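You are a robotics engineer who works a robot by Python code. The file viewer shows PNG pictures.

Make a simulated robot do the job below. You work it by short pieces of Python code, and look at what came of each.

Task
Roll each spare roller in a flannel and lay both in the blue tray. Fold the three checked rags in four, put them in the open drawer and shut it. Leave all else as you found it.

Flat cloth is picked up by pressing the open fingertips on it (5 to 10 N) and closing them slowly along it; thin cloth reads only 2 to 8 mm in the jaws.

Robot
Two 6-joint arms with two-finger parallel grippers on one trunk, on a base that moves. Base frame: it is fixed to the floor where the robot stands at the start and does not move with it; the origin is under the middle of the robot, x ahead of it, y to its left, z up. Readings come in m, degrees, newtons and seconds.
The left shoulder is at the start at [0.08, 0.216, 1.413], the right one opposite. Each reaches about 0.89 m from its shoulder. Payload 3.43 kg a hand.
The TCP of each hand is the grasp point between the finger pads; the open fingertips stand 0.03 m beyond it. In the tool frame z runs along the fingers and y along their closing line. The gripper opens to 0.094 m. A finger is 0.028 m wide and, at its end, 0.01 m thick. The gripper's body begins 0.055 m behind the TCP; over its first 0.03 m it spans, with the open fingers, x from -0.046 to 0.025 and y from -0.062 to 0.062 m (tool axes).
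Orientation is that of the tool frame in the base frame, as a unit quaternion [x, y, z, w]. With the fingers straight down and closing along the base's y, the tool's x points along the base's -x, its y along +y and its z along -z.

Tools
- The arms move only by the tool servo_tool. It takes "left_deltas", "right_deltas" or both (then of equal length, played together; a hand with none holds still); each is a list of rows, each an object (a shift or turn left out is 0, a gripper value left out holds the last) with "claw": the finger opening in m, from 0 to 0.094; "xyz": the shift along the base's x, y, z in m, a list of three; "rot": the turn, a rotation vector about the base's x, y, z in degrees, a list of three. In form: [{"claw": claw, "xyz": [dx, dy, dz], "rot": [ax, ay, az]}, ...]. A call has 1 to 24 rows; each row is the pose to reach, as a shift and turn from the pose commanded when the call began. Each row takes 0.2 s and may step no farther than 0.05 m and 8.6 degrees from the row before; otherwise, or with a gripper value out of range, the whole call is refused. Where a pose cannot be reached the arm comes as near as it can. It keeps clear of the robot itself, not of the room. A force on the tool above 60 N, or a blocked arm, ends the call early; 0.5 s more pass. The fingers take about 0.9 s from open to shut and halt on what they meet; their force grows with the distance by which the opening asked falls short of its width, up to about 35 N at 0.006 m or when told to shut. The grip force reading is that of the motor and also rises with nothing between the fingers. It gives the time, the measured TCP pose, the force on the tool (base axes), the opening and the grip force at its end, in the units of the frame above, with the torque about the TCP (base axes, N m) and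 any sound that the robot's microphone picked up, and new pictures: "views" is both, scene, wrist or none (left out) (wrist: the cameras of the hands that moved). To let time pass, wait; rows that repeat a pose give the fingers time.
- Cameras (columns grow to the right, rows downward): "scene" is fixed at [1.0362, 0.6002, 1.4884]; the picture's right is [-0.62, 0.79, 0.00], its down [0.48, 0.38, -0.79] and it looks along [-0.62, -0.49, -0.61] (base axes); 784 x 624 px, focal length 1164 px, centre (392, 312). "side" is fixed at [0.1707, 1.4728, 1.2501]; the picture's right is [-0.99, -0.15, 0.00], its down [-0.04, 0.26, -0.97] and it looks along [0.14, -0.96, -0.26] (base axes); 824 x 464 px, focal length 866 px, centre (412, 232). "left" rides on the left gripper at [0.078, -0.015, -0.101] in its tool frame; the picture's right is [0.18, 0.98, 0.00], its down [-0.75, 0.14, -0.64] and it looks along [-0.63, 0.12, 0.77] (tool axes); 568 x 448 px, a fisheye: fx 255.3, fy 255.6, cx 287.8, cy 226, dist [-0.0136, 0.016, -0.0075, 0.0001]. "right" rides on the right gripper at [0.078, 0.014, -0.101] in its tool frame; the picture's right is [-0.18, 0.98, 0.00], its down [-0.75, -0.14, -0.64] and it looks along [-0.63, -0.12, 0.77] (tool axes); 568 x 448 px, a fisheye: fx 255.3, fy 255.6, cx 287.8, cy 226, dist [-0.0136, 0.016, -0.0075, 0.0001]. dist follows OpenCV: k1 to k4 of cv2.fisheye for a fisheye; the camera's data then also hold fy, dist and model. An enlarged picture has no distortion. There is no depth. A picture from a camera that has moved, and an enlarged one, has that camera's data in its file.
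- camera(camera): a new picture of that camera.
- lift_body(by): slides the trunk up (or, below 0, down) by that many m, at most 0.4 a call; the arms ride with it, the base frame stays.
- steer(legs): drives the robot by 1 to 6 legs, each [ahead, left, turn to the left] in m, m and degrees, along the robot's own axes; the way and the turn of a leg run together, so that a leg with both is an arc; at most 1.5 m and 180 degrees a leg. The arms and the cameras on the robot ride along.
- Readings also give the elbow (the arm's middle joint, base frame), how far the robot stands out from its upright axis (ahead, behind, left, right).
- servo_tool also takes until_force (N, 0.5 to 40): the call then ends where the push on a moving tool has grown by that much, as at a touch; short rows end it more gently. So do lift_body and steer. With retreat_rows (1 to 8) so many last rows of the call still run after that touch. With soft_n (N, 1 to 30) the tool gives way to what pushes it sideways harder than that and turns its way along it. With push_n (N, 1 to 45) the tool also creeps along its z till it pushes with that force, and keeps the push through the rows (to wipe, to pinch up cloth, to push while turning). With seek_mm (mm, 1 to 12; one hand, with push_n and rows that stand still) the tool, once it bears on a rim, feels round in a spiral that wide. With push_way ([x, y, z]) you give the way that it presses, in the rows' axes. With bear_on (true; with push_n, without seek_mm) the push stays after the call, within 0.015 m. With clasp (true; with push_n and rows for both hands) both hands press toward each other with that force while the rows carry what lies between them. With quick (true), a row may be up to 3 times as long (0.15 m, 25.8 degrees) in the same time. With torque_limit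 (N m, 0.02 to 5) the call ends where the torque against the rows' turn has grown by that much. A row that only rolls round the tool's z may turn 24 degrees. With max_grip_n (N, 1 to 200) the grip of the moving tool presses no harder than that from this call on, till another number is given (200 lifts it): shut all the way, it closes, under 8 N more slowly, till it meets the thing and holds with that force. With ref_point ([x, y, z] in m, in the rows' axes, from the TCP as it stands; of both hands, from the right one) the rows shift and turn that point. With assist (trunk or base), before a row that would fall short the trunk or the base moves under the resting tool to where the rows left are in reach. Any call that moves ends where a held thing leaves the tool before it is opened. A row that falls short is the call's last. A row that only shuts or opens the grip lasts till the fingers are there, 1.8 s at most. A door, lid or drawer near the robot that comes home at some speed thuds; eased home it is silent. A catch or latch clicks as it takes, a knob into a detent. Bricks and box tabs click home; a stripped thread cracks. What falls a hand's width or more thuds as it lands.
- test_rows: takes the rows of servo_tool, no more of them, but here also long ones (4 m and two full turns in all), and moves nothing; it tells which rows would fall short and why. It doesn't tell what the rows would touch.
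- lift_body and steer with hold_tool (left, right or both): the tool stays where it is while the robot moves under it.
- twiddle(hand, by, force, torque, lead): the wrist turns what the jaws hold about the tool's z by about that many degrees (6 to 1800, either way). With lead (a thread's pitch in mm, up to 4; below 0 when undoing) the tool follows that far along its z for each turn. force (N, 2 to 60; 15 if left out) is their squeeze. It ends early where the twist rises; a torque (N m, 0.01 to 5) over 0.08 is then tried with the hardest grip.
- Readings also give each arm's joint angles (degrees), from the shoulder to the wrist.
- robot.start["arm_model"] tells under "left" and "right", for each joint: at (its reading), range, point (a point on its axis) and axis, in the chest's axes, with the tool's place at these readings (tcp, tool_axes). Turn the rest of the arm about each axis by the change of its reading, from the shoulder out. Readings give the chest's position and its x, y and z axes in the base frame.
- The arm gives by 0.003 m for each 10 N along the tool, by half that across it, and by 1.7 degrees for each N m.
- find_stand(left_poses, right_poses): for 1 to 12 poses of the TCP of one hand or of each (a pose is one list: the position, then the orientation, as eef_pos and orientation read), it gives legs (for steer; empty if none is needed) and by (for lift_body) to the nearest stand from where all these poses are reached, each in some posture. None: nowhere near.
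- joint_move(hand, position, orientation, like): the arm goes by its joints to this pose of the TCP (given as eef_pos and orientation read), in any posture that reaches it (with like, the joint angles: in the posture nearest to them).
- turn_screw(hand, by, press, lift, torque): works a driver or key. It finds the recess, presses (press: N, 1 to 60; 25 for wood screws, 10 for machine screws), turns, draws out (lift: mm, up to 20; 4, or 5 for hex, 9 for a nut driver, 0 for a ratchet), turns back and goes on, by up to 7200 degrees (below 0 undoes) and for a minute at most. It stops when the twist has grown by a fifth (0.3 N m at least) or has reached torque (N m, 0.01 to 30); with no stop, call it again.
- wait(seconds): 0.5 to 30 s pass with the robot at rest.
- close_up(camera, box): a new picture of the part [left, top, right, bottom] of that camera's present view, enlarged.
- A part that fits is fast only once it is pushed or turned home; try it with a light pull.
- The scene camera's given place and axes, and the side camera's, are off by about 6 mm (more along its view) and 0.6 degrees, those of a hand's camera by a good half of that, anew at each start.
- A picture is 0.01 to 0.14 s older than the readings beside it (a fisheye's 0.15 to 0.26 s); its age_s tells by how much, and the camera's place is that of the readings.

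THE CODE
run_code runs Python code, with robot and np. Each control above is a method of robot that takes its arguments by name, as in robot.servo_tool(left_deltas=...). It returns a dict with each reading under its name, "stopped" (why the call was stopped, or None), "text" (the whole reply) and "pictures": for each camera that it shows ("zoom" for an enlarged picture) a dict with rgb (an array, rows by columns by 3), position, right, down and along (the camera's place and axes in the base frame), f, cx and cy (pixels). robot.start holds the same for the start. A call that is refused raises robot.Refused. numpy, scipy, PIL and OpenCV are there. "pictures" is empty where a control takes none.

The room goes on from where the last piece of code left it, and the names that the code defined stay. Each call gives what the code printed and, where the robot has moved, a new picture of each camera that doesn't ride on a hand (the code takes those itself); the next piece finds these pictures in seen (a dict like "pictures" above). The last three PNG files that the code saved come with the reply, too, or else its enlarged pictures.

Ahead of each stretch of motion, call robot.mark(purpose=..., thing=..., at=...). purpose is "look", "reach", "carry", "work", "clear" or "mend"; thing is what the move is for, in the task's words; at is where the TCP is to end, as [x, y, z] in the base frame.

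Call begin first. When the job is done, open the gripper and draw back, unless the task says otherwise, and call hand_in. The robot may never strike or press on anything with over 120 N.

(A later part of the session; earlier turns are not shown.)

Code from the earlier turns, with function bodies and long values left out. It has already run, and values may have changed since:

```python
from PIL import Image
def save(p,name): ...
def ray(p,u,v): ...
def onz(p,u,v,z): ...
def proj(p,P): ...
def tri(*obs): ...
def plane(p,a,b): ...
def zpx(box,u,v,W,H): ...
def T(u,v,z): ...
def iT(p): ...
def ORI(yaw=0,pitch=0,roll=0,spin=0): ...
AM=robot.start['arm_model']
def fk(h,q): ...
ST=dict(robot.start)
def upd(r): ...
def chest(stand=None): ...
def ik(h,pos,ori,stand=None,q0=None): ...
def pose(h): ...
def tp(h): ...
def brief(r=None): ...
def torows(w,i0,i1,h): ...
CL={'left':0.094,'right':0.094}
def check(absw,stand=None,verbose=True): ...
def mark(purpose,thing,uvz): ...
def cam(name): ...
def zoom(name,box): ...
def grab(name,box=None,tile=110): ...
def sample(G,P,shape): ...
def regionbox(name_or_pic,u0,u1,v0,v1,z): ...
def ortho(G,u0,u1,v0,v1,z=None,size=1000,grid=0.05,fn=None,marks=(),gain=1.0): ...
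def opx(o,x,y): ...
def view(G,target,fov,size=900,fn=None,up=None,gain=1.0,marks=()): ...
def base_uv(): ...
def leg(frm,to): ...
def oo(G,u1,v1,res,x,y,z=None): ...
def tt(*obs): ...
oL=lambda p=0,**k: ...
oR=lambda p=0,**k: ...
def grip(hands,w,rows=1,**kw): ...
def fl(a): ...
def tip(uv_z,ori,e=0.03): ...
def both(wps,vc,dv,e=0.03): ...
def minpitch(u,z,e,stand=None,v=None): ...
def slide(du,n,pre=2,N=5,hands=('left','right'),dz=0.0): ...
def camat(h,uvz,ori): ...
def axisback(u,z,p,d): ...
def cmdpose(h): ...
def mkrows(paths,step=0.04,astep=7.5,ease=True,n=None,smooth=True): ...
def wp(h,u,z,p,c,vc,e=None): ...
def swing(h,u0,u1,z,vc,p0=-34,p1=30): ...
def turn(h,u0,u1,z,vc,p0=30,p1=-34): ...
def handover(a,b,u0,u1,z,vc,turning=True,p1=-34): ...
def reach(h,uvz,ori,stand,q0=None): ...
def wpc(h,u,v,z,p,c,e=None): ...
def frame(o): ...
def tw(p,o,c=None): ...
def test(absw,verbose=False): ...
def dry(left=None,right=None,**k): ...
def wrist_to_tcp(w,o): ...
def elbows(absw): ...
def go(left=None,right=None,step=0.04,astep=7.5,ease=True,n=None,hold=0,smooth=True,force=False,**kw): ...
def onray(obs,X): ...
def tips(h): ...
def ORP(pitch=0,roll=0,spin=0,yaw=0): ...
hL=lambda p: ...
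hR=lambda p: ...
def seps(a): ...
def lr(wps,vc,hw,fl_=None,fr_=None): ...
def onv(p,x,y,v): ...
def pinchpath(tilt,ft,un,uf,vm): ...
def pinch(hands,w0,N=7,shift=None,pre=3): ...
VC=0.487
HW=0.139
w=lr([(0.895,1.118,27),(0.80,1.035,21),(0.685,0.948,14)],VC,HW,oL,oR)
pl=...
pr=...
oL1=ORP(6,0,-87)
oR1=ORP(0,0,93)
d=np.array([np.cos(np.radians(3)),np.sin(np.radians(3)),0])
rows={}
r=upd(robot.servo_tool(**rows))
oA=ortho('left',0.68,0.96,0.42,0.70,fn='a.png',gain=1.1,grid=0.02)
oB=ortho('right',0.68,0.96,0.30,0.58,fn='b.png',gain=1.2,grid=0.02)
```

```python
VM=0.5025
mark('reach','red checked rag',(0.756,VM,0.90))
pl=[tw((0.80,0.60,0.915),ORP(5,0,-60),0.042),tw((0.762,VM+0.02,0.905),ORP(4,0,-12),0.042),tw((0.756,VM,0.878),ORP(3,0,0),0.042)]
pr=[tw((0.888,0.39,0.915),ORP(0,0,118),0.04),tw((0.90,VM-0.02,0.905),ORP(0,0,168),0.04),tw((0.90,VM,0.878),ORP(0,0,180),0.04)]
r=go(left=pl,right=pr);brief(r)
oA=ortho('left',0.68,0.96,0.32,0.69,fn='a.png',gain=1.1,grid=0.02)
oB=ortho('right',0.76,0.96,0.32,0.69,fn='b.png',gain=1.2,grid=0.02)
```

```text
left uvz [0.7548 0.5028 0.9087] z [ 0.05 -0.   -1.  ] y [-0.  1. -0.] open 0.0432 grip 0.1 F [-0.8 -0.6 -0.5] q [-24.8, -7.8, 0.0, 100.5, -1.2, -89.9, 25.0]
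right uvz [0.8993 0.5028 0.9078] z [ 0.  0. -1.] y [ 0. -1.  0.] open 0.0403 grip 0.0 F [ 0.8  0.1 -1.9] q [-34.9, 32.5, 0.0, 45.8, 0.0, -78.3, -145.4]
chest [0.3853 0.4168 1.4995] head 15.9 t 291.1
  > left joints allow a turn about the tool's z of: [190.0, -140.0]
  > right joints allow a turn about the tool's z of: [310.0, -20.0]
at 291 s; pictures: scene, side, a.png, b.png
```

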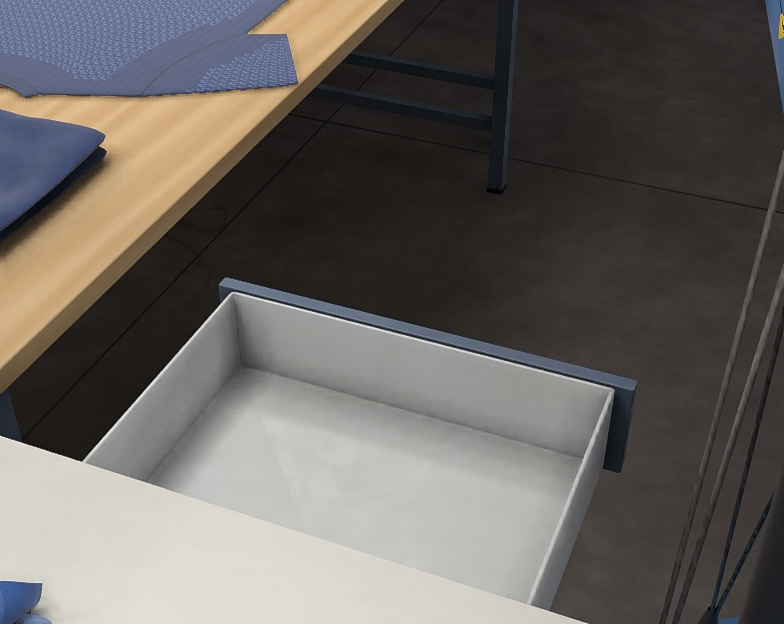

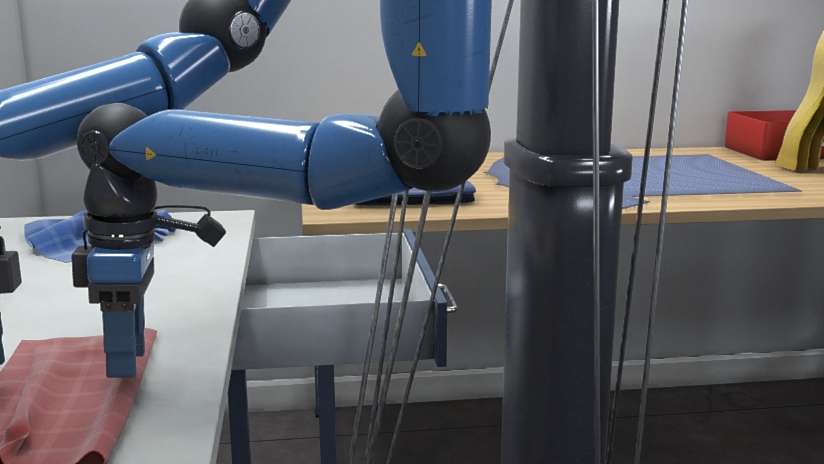

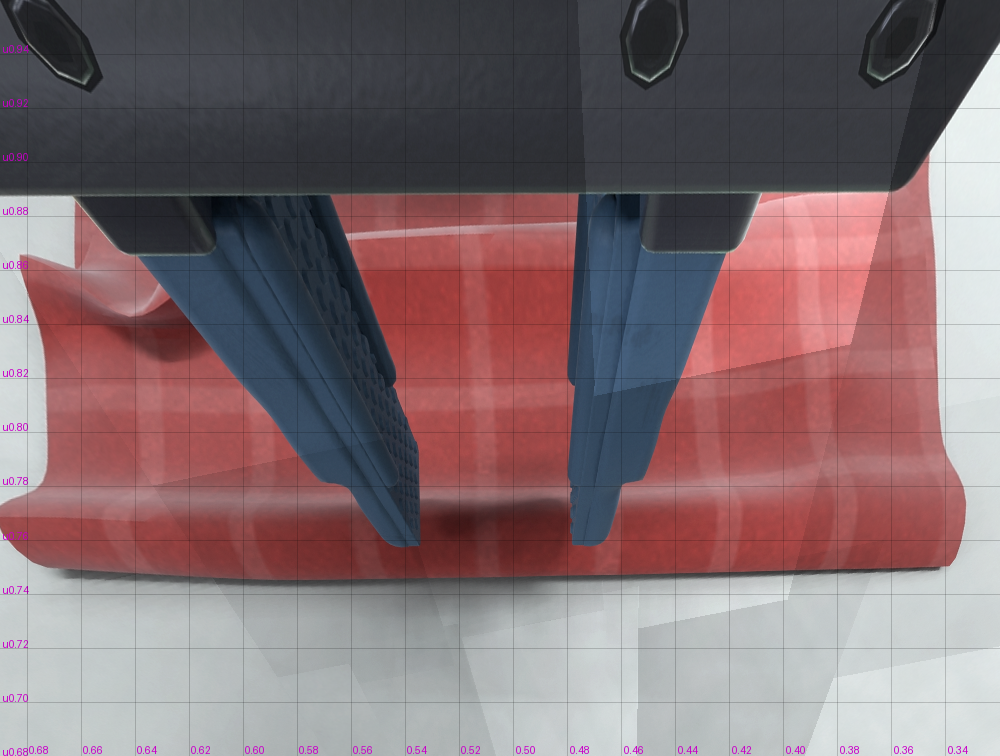

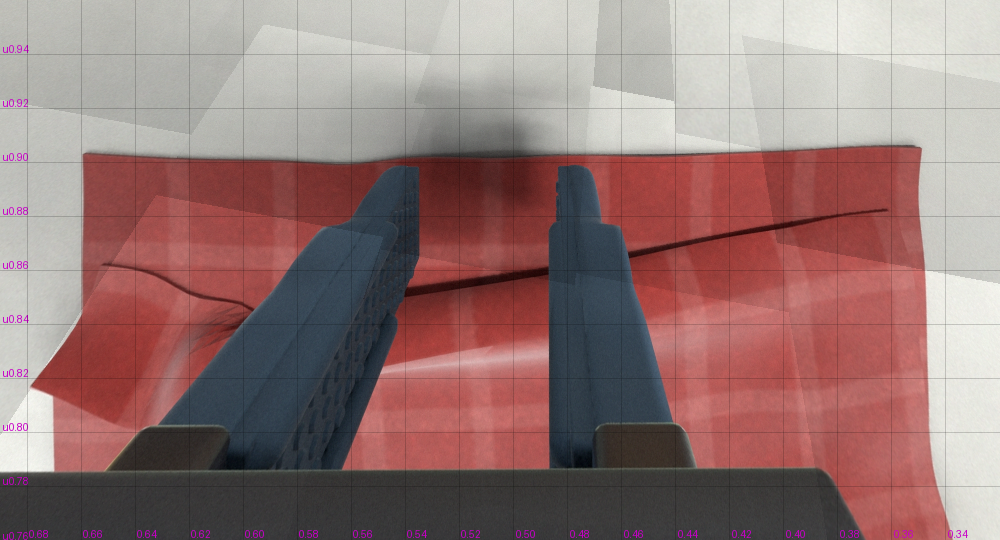

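```python
VM=0.504
r=go(left=[tw((0.757,VM,0.857),ORP(2,0,0),0.042)],right=[tw((0.894,VM,0.856),ORP(0,0,180),0.04)],n=3)
r=pinch(['left','right'],0.04,N=7);brief(r)
mark('work','red checked rag',(0.757,VM,0.93))
r=go(left=[tw((0.757,VM,0.862),ORP(2,0,0)),tw((0.757,VM,0.90),ORP(2,0,0))],right=[tw((0.894,VM,0.862),ORP(0,0,180)),tw((0.894,VM,0.90),ORP(0,0,180))],n=5);brief(r)
ims=[cam(n)['rgb'] for n in('left','right')]
Image.fromarray(np.hstack(ims)).resize((1704,672)).save('a.png')
oB=view('right',(0.89,VM,0.87),60,800,'b.png',gain=1.3)
c=view('side',(0.80,0.5,0.87),16,900,'c.png',gain=1.2)
```

```text
left uvz [0.7568 0.5032 0.8818] z [ 0.04  0.   -1.  ] y [-0.  1.  0.] open 0.0026 grip 6.1 F [ 3.2 -1.9  4.4] q [-24.3, -6.4, 0.0, 94.3, -1.0, -85.9, 24.5]
right uvz [0.894  0.5043 0.8815] z [-0.  0. -1.] y [ 0. -1. -0.] open 0.0026 grip 35.3 F [-0.5  0.7  7. ] q [-35.3, 35.0, 0.0, 36.0, 0.1, -71.2, -144.9]
chest [0.3837 0.4165 1.4995] head 15.9 t 305.2
  > left joints allow a turn about the tool's z of: [190.0, -140.0]
  > right joints allow a turn about the tool's z of: [310.0, -20.0]
left uvz [0.7554 0.5043 0.9277] z [ 0.03 -0.   -1.  ] y [-0.  1. -0.] open 0.0026 grip 6.2 F [ 0.3 -1.7 -2.5] q [-24.1, -7.3, 0.0, 103.4, -0.6, -94.5, 24.2]
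right uvz [0.8942 0.504  0.9293] z [ 0.   -0.01 -1.  ] y [ 0.   -1.    0.01] open 0.0026 grip 35.0 F [ 1.8  1.4 -1.9] q [-35.5, 30.2, 0.0, 53.7, -0.4, -84.0, -144.6]
chest [0.3854 0.4167 1.4995] head 15.9 t 306.6
  > left joints allow a turn about the tool's z of: [190.0, -140.0]
  > right joints allow a turn about the tool's z of: [310.0, -20.0]
at 307 s; pictures: scene, side, a.png, b.png, c.png
```

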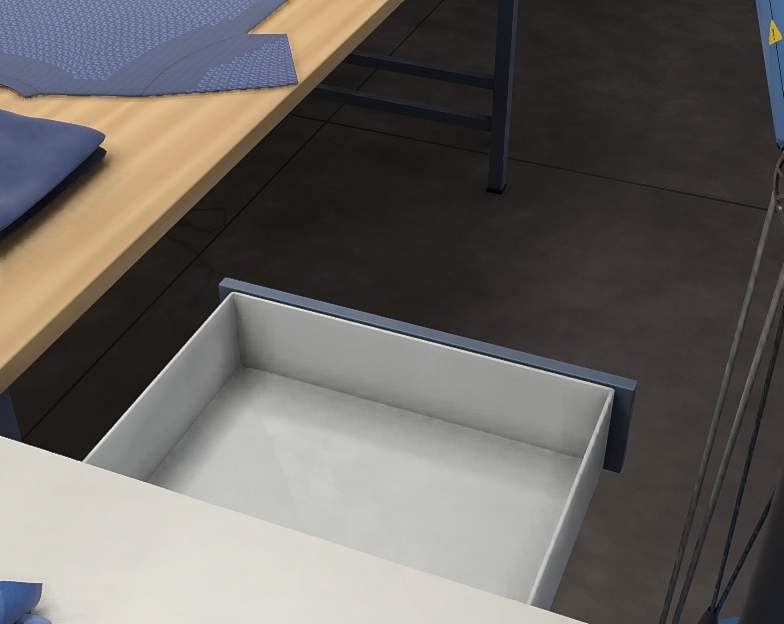

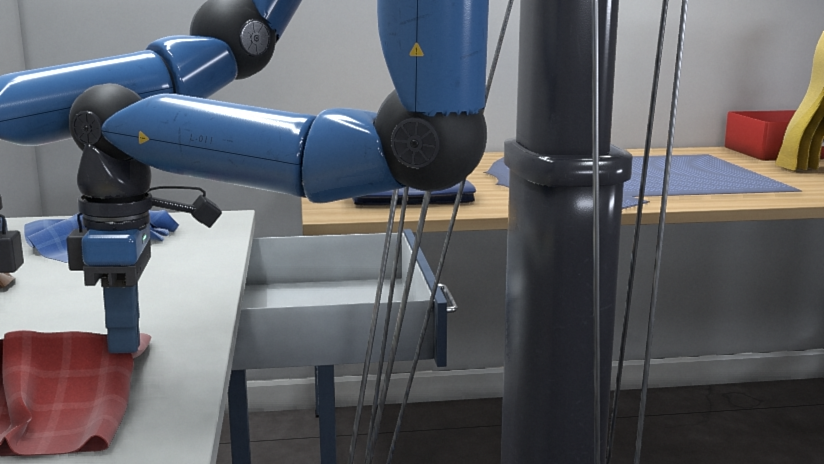

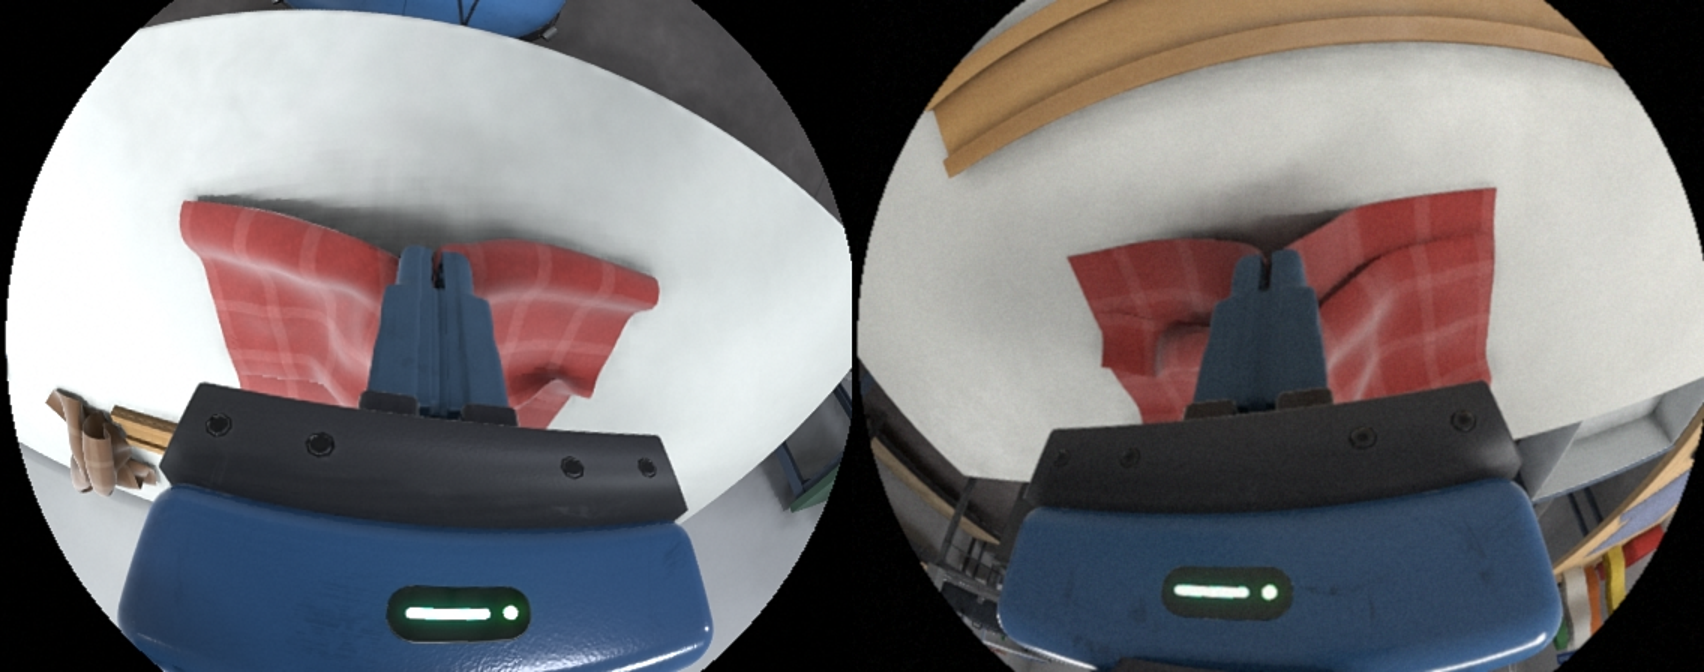

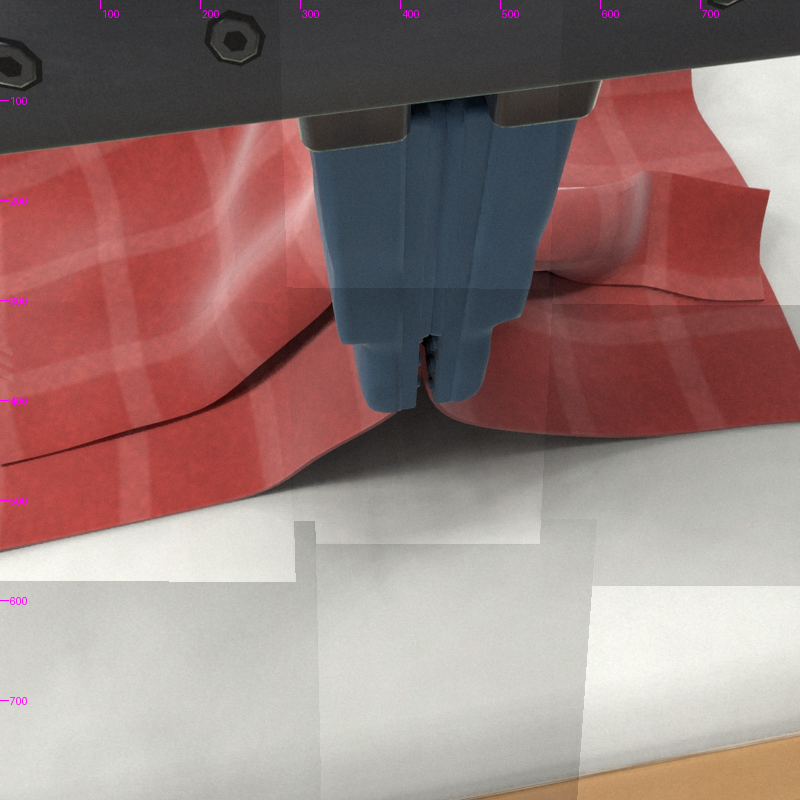

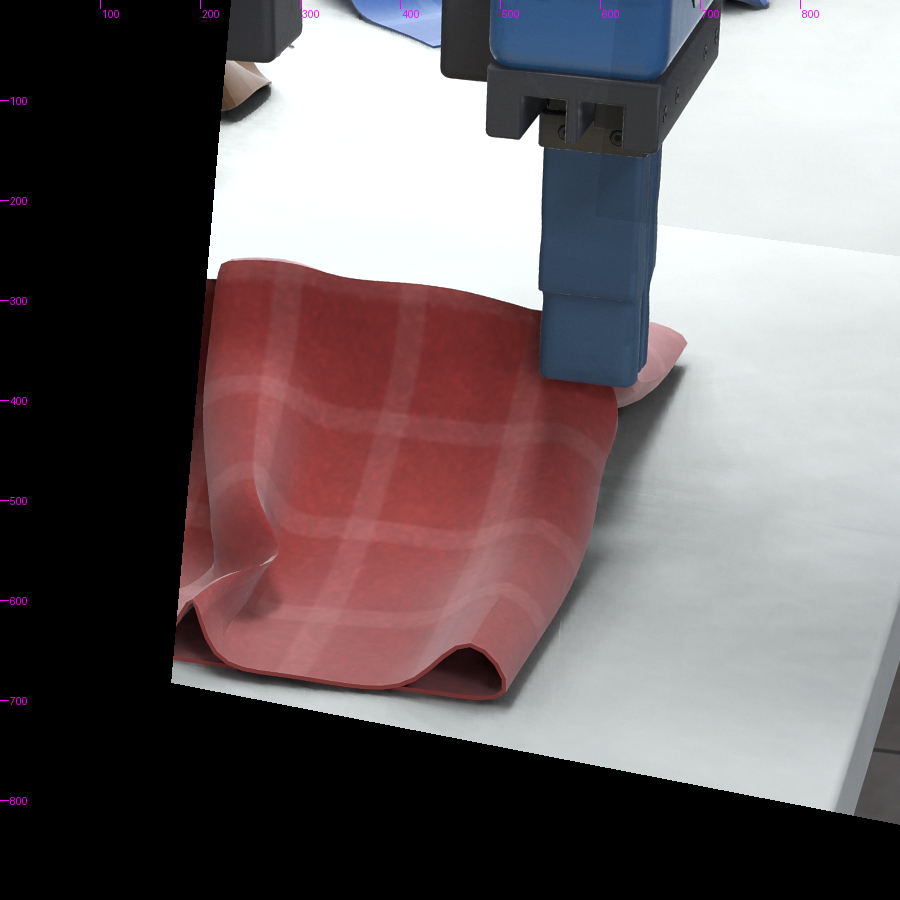

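```python
print(AM['left']['range'])
def lay_wps(vl,vr,zt=0.868,zf=0.74):
    W=[(0.632,zt+0.13,8),(0.635,zt+0.012,8),(0.605,zt-0.012,8),(0.55,zt-0.06,10),(0.50,zf+0.022,13),(0.475,zf,15)]
    return [tw((u,vl,z),oL(p)) for u,z,p in W],[tw((u,vr,z),oR(p)) for u,z,p in W]
for stand in [(0.37,0.45,1.38,-48),(0.40,0.45,1.38,-55),(0.40,0.45,1.40,-65),(0.42,0.45,1.36,-60)]:
    print(stand)
    for vl,vr in((-0.02,-0.157),(0.15,0.013)):
        L,R=lay_wps(vl,vr)
        for h,w in(('left',L),('right',R)):
            q=ST[h+'_joint angles'];out=[]
            for p,o,c in w:
                q,e=ik(h,T(*p),o,stand,q);out.append((e,int(q[3]),int(q[5]),int(q[6])))
            print(' ',vl,h,out)
```

```text
[[-107.0, 107.0], [-66.0, 124.0], [0.0, 0.0], [2.0, 147.0], [-164.0, 164.0], [-115.0, 115.0], [-172.0, 172.0]]
(0.37, 0.45, 1.38, -48)
  -0.02 left [(5.1, 78, -115, -5), (0.0, 64, -98, -3), (0.0, 59, -94, 0), (0.0, 45, -84, 8), (5.3, 12, -64, 19), (20.1, 12, -61, 23)]
  -0.02 right [(1.5, 86, -115, -137), (0.0, 73, -97, -138), (0.0, 74, -95, -141), (0.0, 75, -89, -148), (0.0, 73, -82, -156), (0.0, 71, -79, -161)]
  0.15 left [(49.5, 124, -115, -8), (0.0, 106, -112, -6), (0.0, 102, -108, -1), (0.0, 93, -101, 9), (0.0, 81, -94, 19), (0.0, 73, -91, 24)]
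  0.15 right [(28.9, 117, -115, -121), (0.0, 101, -104, -123), (0.0, 102, -102, -125), (0.0, 103, -93, -132), (0.0, 101, -84, -142), (0.0, 99, -79, -148)]
(0.4, 0.45, 1.38, -55)
  -0.02 left [(19.3, 87, -115, -2), (0.0, 72, -102, 0), (0.0, 68, -98, 4), (0.0, 54, -89, 12), (0.0, 26, -73, 22), (12.9, 12, -63, 28)]
  -0.02 right [(0.0, 84, -114, -138), (0.0, 70, -96, -140), (0.0, 72, -94, -143), (0.0, 73, -89, -149), (0.0, 70, -82, -158), (0.0, 68, -78, -163)]
  0.15 left [(53.9, 129, -115, -2), (0.0, 111, -113, 0), (0.0, 107, -110, 5), (0.0, 96, -102, 15), (0.0, 83, -96, 25), (0.0, 75, -92, 30)]
  0.15 right [(28.7, 116, -115, -123), (0.0, 100, -104, -125), (0.0, 101, -102, -127), (0.0, 102, -93, -135), (0.0, 100, -84, -144), (0.0, 98, -80, -151)]
(0.4, 0.45, 1.4, -65)
  -0.02 left [(23.2, 96, -115, -1), (0.0, 80, -103, 1), (0.0, 75, -99, 5), (0.0, 62, -90, 13), (0.0, 41, -78, 23), (2.6, 12, -63, 31)]
  -0.02 right [(0.0, 71, -106, -138), (0.0, 53, -86, -140), (0.0, 55, -85, -143), (0.0, 57, -80, -149), (0.0, 54, -74, -157), (0.0, 51, -70, -162)]
  0.15 left [(46.2, 134, -115, 0), (0.0, 114, -111, 1), (0.0, 110, -107, 7), (0.0, 99, -100, 19), (0.0, 85, -94, 29), (0.0, 76, -91, 34)]
  0.15 right [(11.0, 103, -115, -124), (0.0, 88, -99, -125), (0.0, 90, -96, -128), (0.0, 91, -89, -134), (0.0, 89, -80, -143), (0.0, 87, -76, -149)]
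(0.42, 0.45, 1.36, -60)
  -0.02 left [(37.2, 96, -115, 0), (0.0, 80, -107, 2), (0.0, 76, -104, 6), (0.0, 63, -95, 14), (0.0, 43, -84, 23), (0.0, 15, -70, 30)]
  -0.02 right [(6.1, 84, -115, -139), (0.0, 71, -98, -141), (0.0, 73, -97, -144), (0.0, 74, -91, -150), (0.0, 72, -85, -158), (0.0, 70, -82, -163)]
  0.15 left [(65.6, 136, -115, 0), (9.2, 117, -115, 3), (0.0, 112, -114, 8), (0.0, 102, -107, 19), (0.0, 88, -100, 29), (0.0, 80, -97, 33)]
  0.15 right [(37.8, 117, -115, -124), (0.0, 101, -108, -126), (0.0, 103, -105, -129), (0.0, 104, -97, -136), (0.0, 102, -88, -145), (0.0, 100, -84, -152)]
at 307 s; pictures: none, as the robot has not moved
```

```python
for stand in [(0.40,0.45,1.37,-70),(0.41,0.44,1.37,-72)]:
    print(stand)
    for vl,vr in((-0.02,-0.157),(0.15,0.013)):
        L,R=lay_wps(vl,vr)
        for h,w in(('left',L),('right',R)):
            q=ST[h+'_joint angles'];out=[]
            for p,o,c in w[1:]:
                q,e=ik(h,T(*p),o,stand,q);out.append((e,int(q[3]),int(q[5]),int(q[6])))
            print(' ',vl,h,out)
mark('work','red checked rag',(0.76,VM,1.045))
r=go(left=[tw((0.758,VM,0.96),ORP(5,0,0)),tw((0.765,VM,1.015),ORP(10,0,0))],right=[tw((0.895,VM,0.96),ORP(1,0,180)),tw((0.902,VM,1.015),ORP(3,0,180))],step=0.025);brief(r)
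ims=[cam(n)['rgb'] for n in('left','right')]
Image.fromarray(np.hstack(ims)).resize((1704,672)).save('a.png')
oB=view('right',(0.89,VM,0.93),60,800,'b.png',gain=1.3)
c=view('side',(0.80,0.5,0.93),16,900,'c.png',gain=1.2)
```

```text
(0.4, 0.45, 1.37, -70)
  -0.02 left [(0.0, 89, -109, 0), (0.0, 85, -106, 4), (0.0, 74, -98, 13), (0.0, 58, -89, 22), (0.0, 46, -83, 27)]
  -0.02 right [(0.0, 50, -88, -140), (0.0, 53, -87, -142), (0.0, 57, -83, -148), (0.0, 56, -77, -156), (0.0, 54, -74, -160)]
  0.15 left [(4.2, 122, -115, 1), (0.0, 118, -113, 7), (0.0, 107, -106, 19), (0.0, 94, -100, 30), (0.0, 86, -97, 35)]
  0.15 right [(0.0, 88, -102, -126), (0.0, 90, -100, -128), (0.0, 92, -93, -134), (0.0, 92, -85, -142), (0.0, 90, -81, -147)]
(0.41, 0.44, 1.37, -72)
  -0.02 left [(0.0, 93, -111, 1), (0.0, 89, -107, 6), (0.0, 78, -99, 14), (0.0, 62, -90, 23), (0.0, 51, -85, 28)]
  -0.02 right [(0.0, 53, -89, -140), (0.0, 56, -88, -142), (0.0, 59, -84, -148), (0.0, 58, -78, -156), (0.0, 56, -75, -160)]
  0.15 left [(4.7, 125, -115, 3), (0.0, 120, -113, 10), (0.0, 109, -106, 22), (0.0, 96, -101, 33), (0.0, 88, -98, 38)]
  0.15 right [(0.0, 89, -103, -125), (0.0, 91, -101, -128), (0.0, 94, -94, -134), (0.0, 93, -85, -142), (0.0, 91, -81, -148)]
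left uvz [0.7604 0.5037 1.0444] z [ 0.17 -0.   -0.99] y [ 0.  1. -0.] open 0.0023 grip 5.1 F [-1.  -1.4 -2.9] q [-26.2, -7.5, 0.0, 124.5, -4.6, -108.0, 24.6]
right uvz [0.9004 0.5039 1.0457] z [ 0.05 -0.   -1.  ] y [-0. -1.  0.] open 0.0026 grip 35.0 F [ 0.1  1.6 -1. ] q [-35.7, 28.7, 0.0, 77.2, -1.8, -103.5, -144.9]
chest [0.3856 0.4169 1.4995] head 15.9 t 308.2
  > left joints allow a turn about the tool's z of: [190.0, -50.0]
  > right joints allow a turn about the tool's z of: [310.0, -20.0]
at 310 s; pictures: scene, side, a.png, b.png, c.png
```

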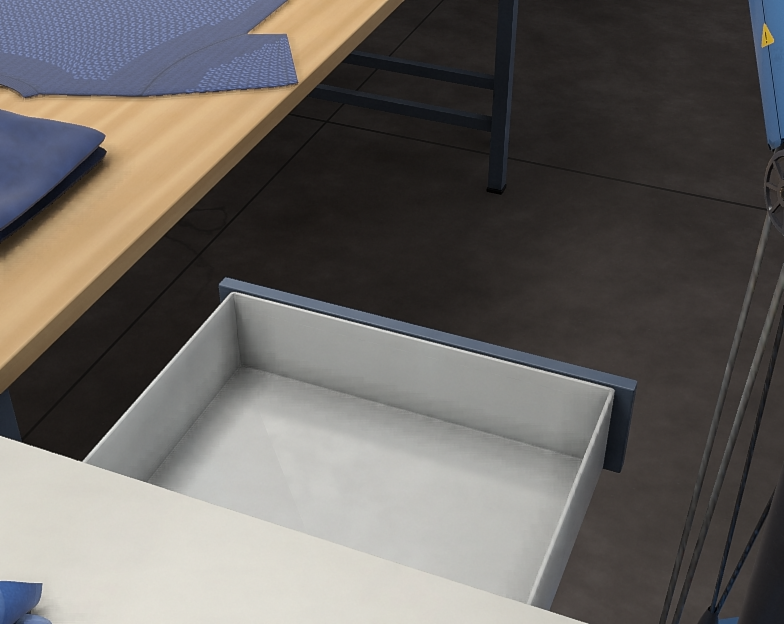

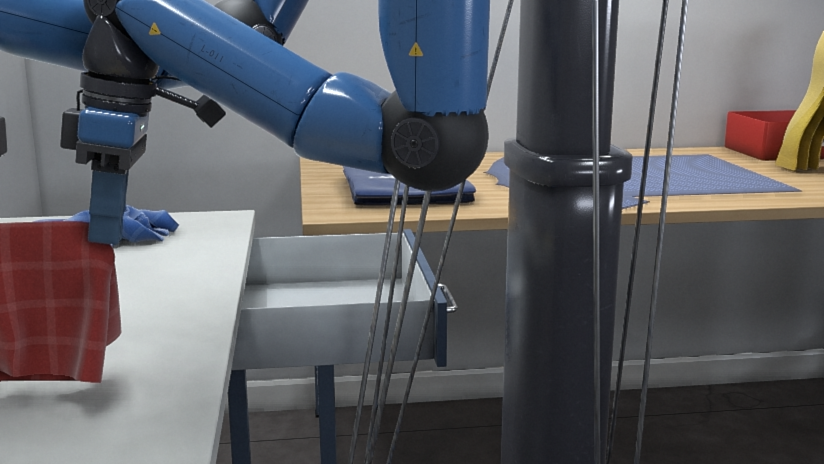

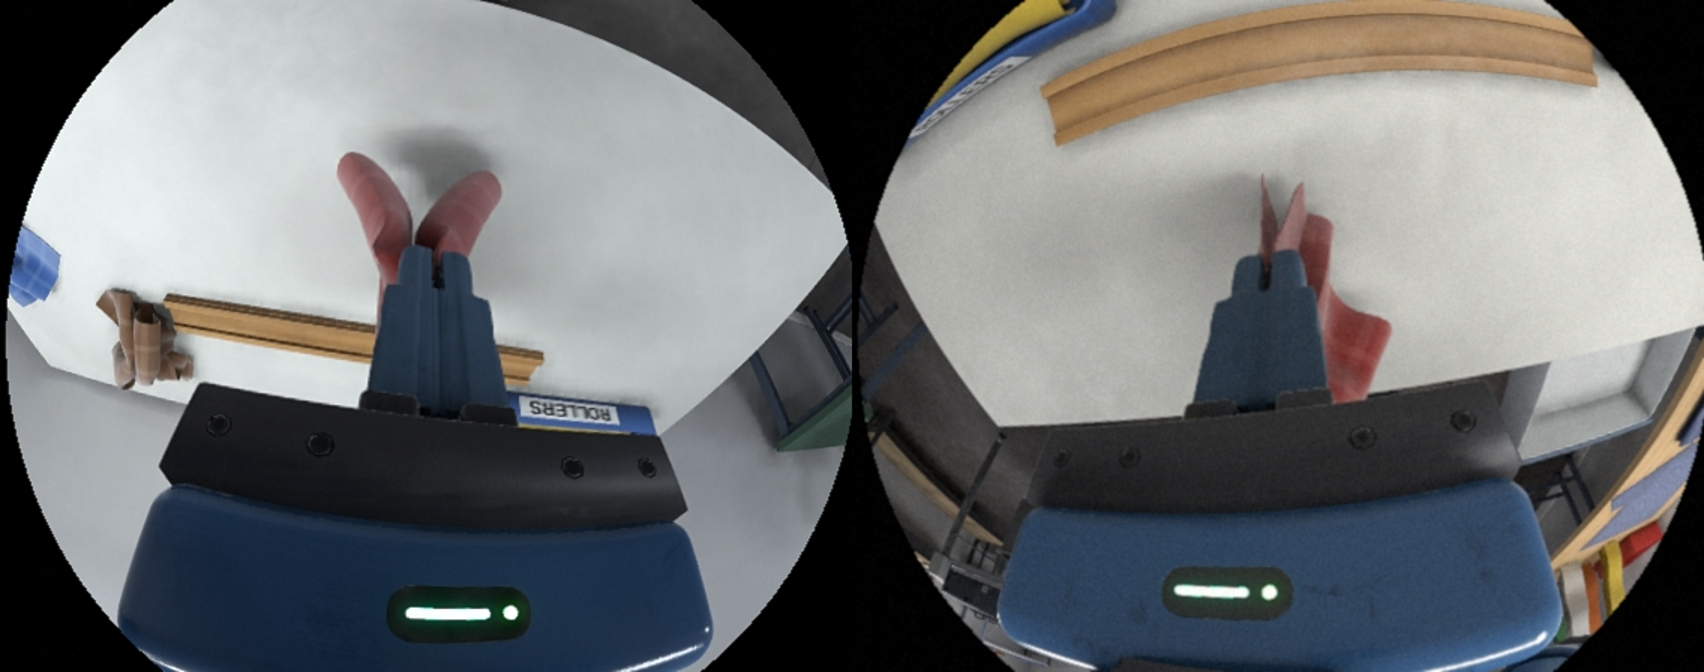

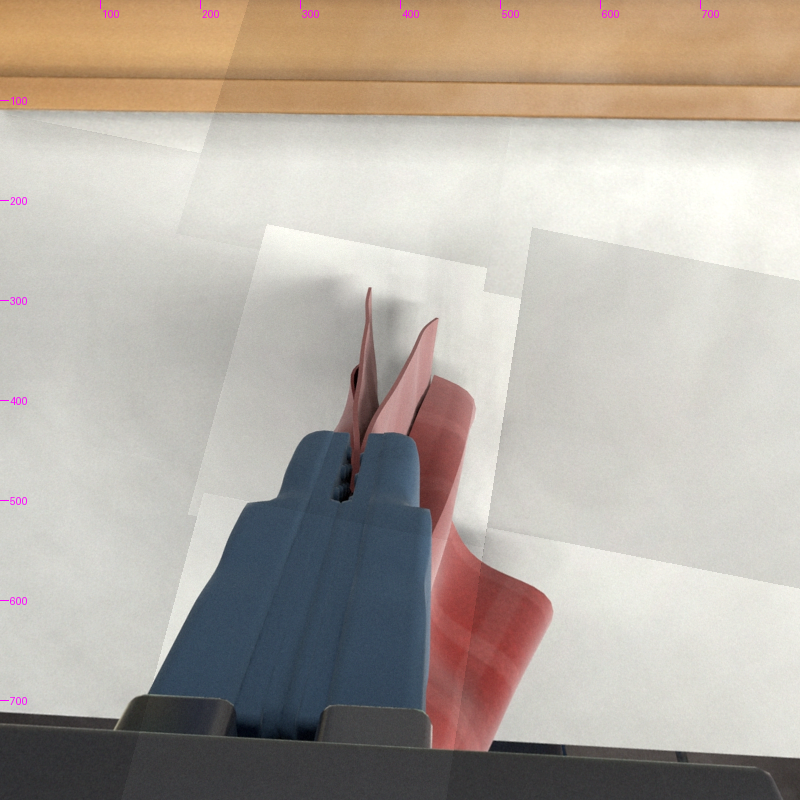

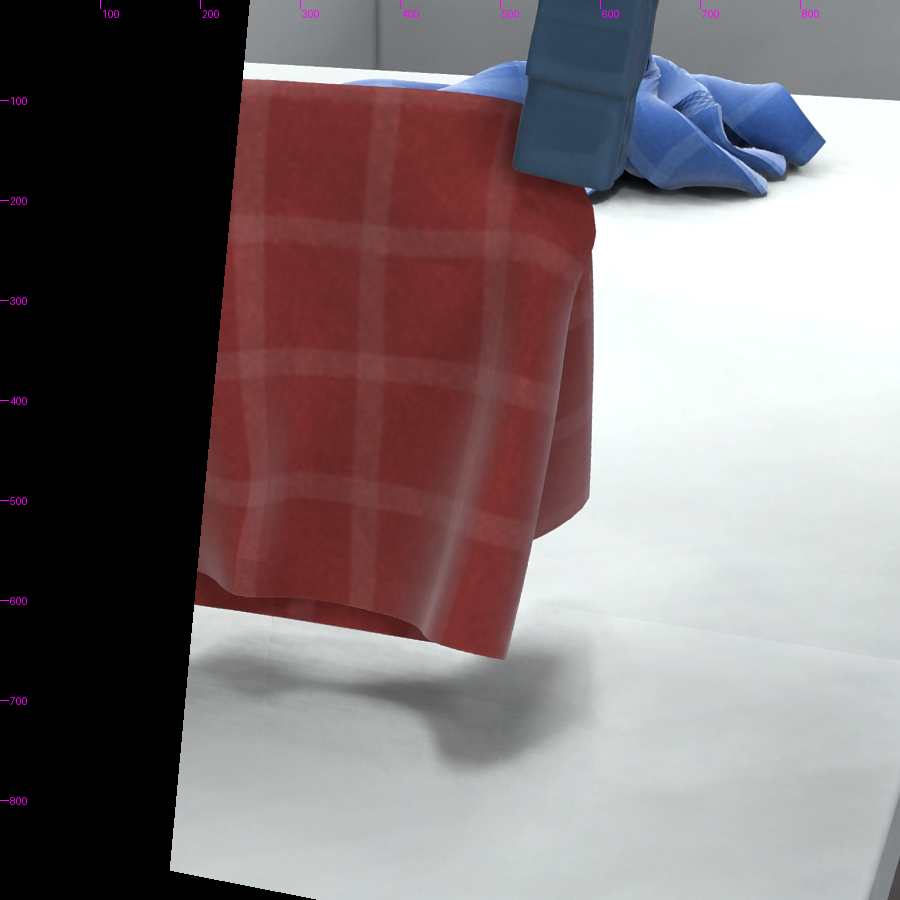

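```python
mark('carry','red checked rag',(0.61,-0.02,0.92))
lg=leg(base_uv(),(0.40,0.45,-70));print(lg)
r=upd(robot.steer(legs=[lg]));brief(r);print(base_uv())
ims=[cam(n)['rgb'] for n in('left','right')]
Image.fromarray(np.hstack(ims)).resize((1704,672)).save('a.png')
oB=ortho('right',0.30,0.72,-0.26,0.26,z=0.819,fn='b.png',gain=1.2,grid=0.02)
```

```text
[-0.00286151830923334, 0.0406904272826161, -69.7]
left uvz [0.6111 0.1232 1.044 ] z [ 0.06 -0.16 -0.99] y [0.94 0.33 0.  ] open 0.0023 grip 5.4 F [-1.9 -0.1 -1. ] q [-26.2, -7.5, 0.0, 124.4, -4.6, -108.0, 24.6]
right uvz [ 0.6574 -0.0087  1.045 ] z [ 0.02 -0.05 -1.  ] y [-0.94 -0.33  0.  ] open 0.0026 grip 34.9 F [ 0.8 -1.4 -1.6] q [-35.7, 28.6, 0.0, 77.2, -1.8, -103.4, -145.0]
chest [0.4057 0.4484 1.4995] head -54.8 t 313.5
[  0.4082   0.4519 -71.    ]
at 314 s; pictures: scene, side, a.png, b.png
```

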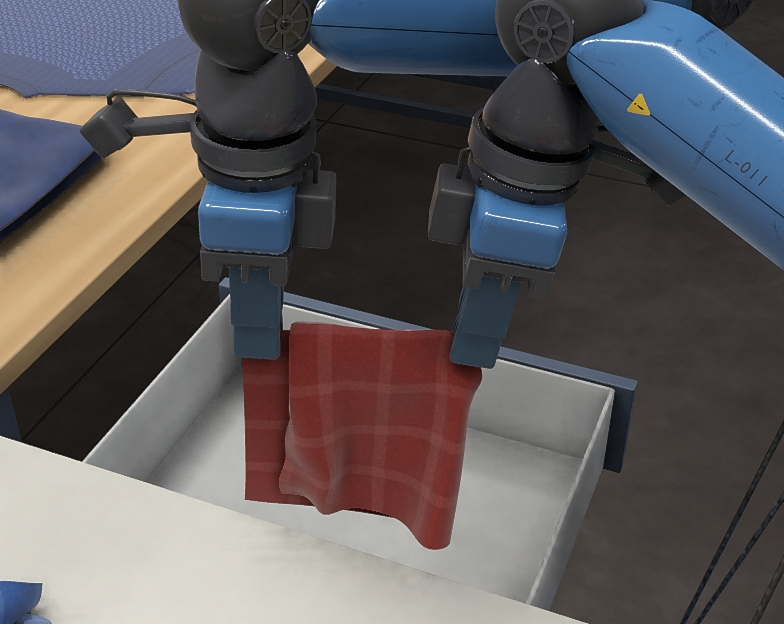

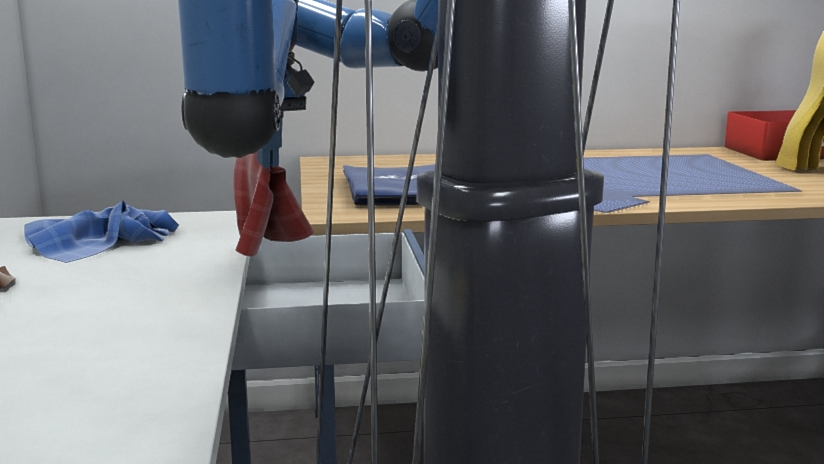

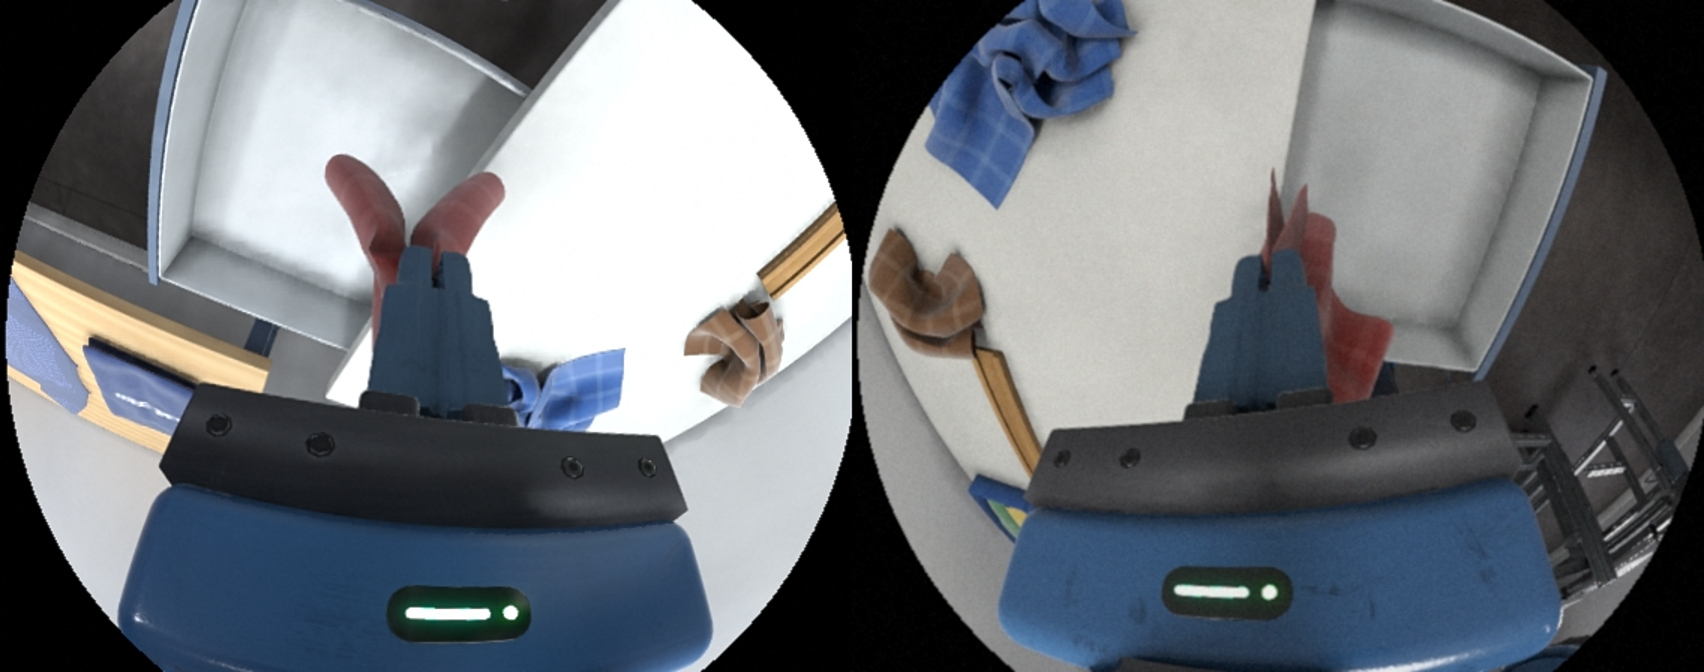

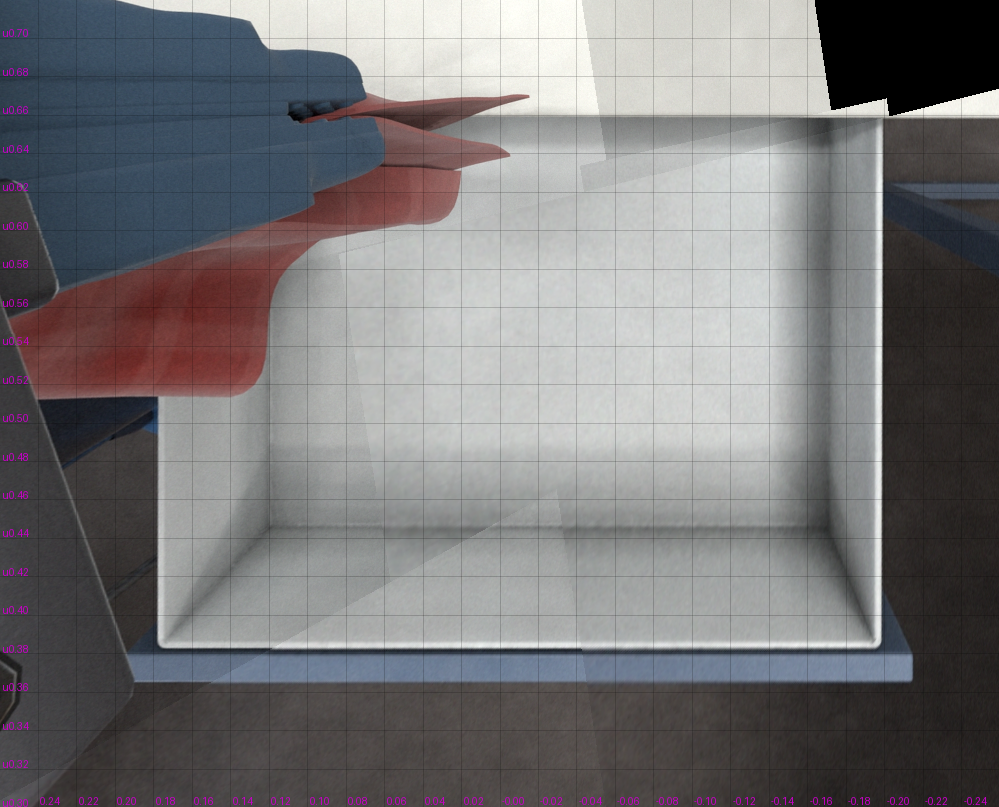

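```python
GA_r=grab('right',[0,0,200,330]);GA_l=grab('left',[300,150,568,330])
VL,VR=-0.022,-0.160
r=go(left=[tw((0.615,VL+0.018,1.015),oL(7))],right=[tw((0.615,VR+0.018,1.015),oR(7))],step=0.025,astep=5);brief(r)
r=upd(robot.lift_body(by=-0.125));brief(r)
ims=[cam(n)['rgb'] for n in('left','right')]
Image.fromarray(np.hstack(ims)).resize((1704,672)).save('a.png')
oB=view('right',(0.60,-0.14,0.78),70,800,'b.png',gain=1.3)
oA=view('left',(0.60,-0.02,0.78),70,800,'c.png',gain=1.3)
```

```text
left uvz [ 0.6118 -0.0032  1.0456] z [ 0.12  0.   -0.99] y [0.99 0.   0.12] open 0.0023 grip 5.9 F [-0.3 -1.4  0.4] q [-25.4, 17.1, 0.0, 94.9, -7.6, -112.7, 3.4]
right uvz [ 0.6117 -0.1411  1.0448] z [ 0.12 -0.   -0.99] y [-0.99 -0.   -0.12] open 0.0026 grip 34.8 F [ 2.5  0.3 -2.8] q [-19.8, 37.6, 0.0, 61.5, 5.6, -94.4, -140.6]
chest [0.4061 0.4493 1.4995] head -54.8 t 316.0
  > left joints allow a turn about the tool's z of: [170.0, -160.0]
  > right joints allow a turn about the tool's z of: [310.0, -30.0]
left uvz [ 0.6116 -0.0041  0.9205] z [ 0.12  0.   -0.99] y [0.99 0.   0.12] open 0.0023 grip 5.0 F [-0.8  0.7 -0.1] q [-25.4, 17.2, 0.0, 94.8, -7.6, -112.7, 3.5]
right uvz [ 0.6117 -0.1411  0.9204] z [ 0.13 -0.   -0.99] y [-0.99 -0.   -0.13] open 0.0026 grip 34.7 F [ 1.2 -0.1 -2.5] q [-19.8, 37.5, 0.0, 61.7, 5.5, -94.5, -140.6]
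chest [0.4057 0.4486 1.3745] head -54.8 t 318.3
at 319 s; pictures: scene, side, a.png, b.png, c.png
```

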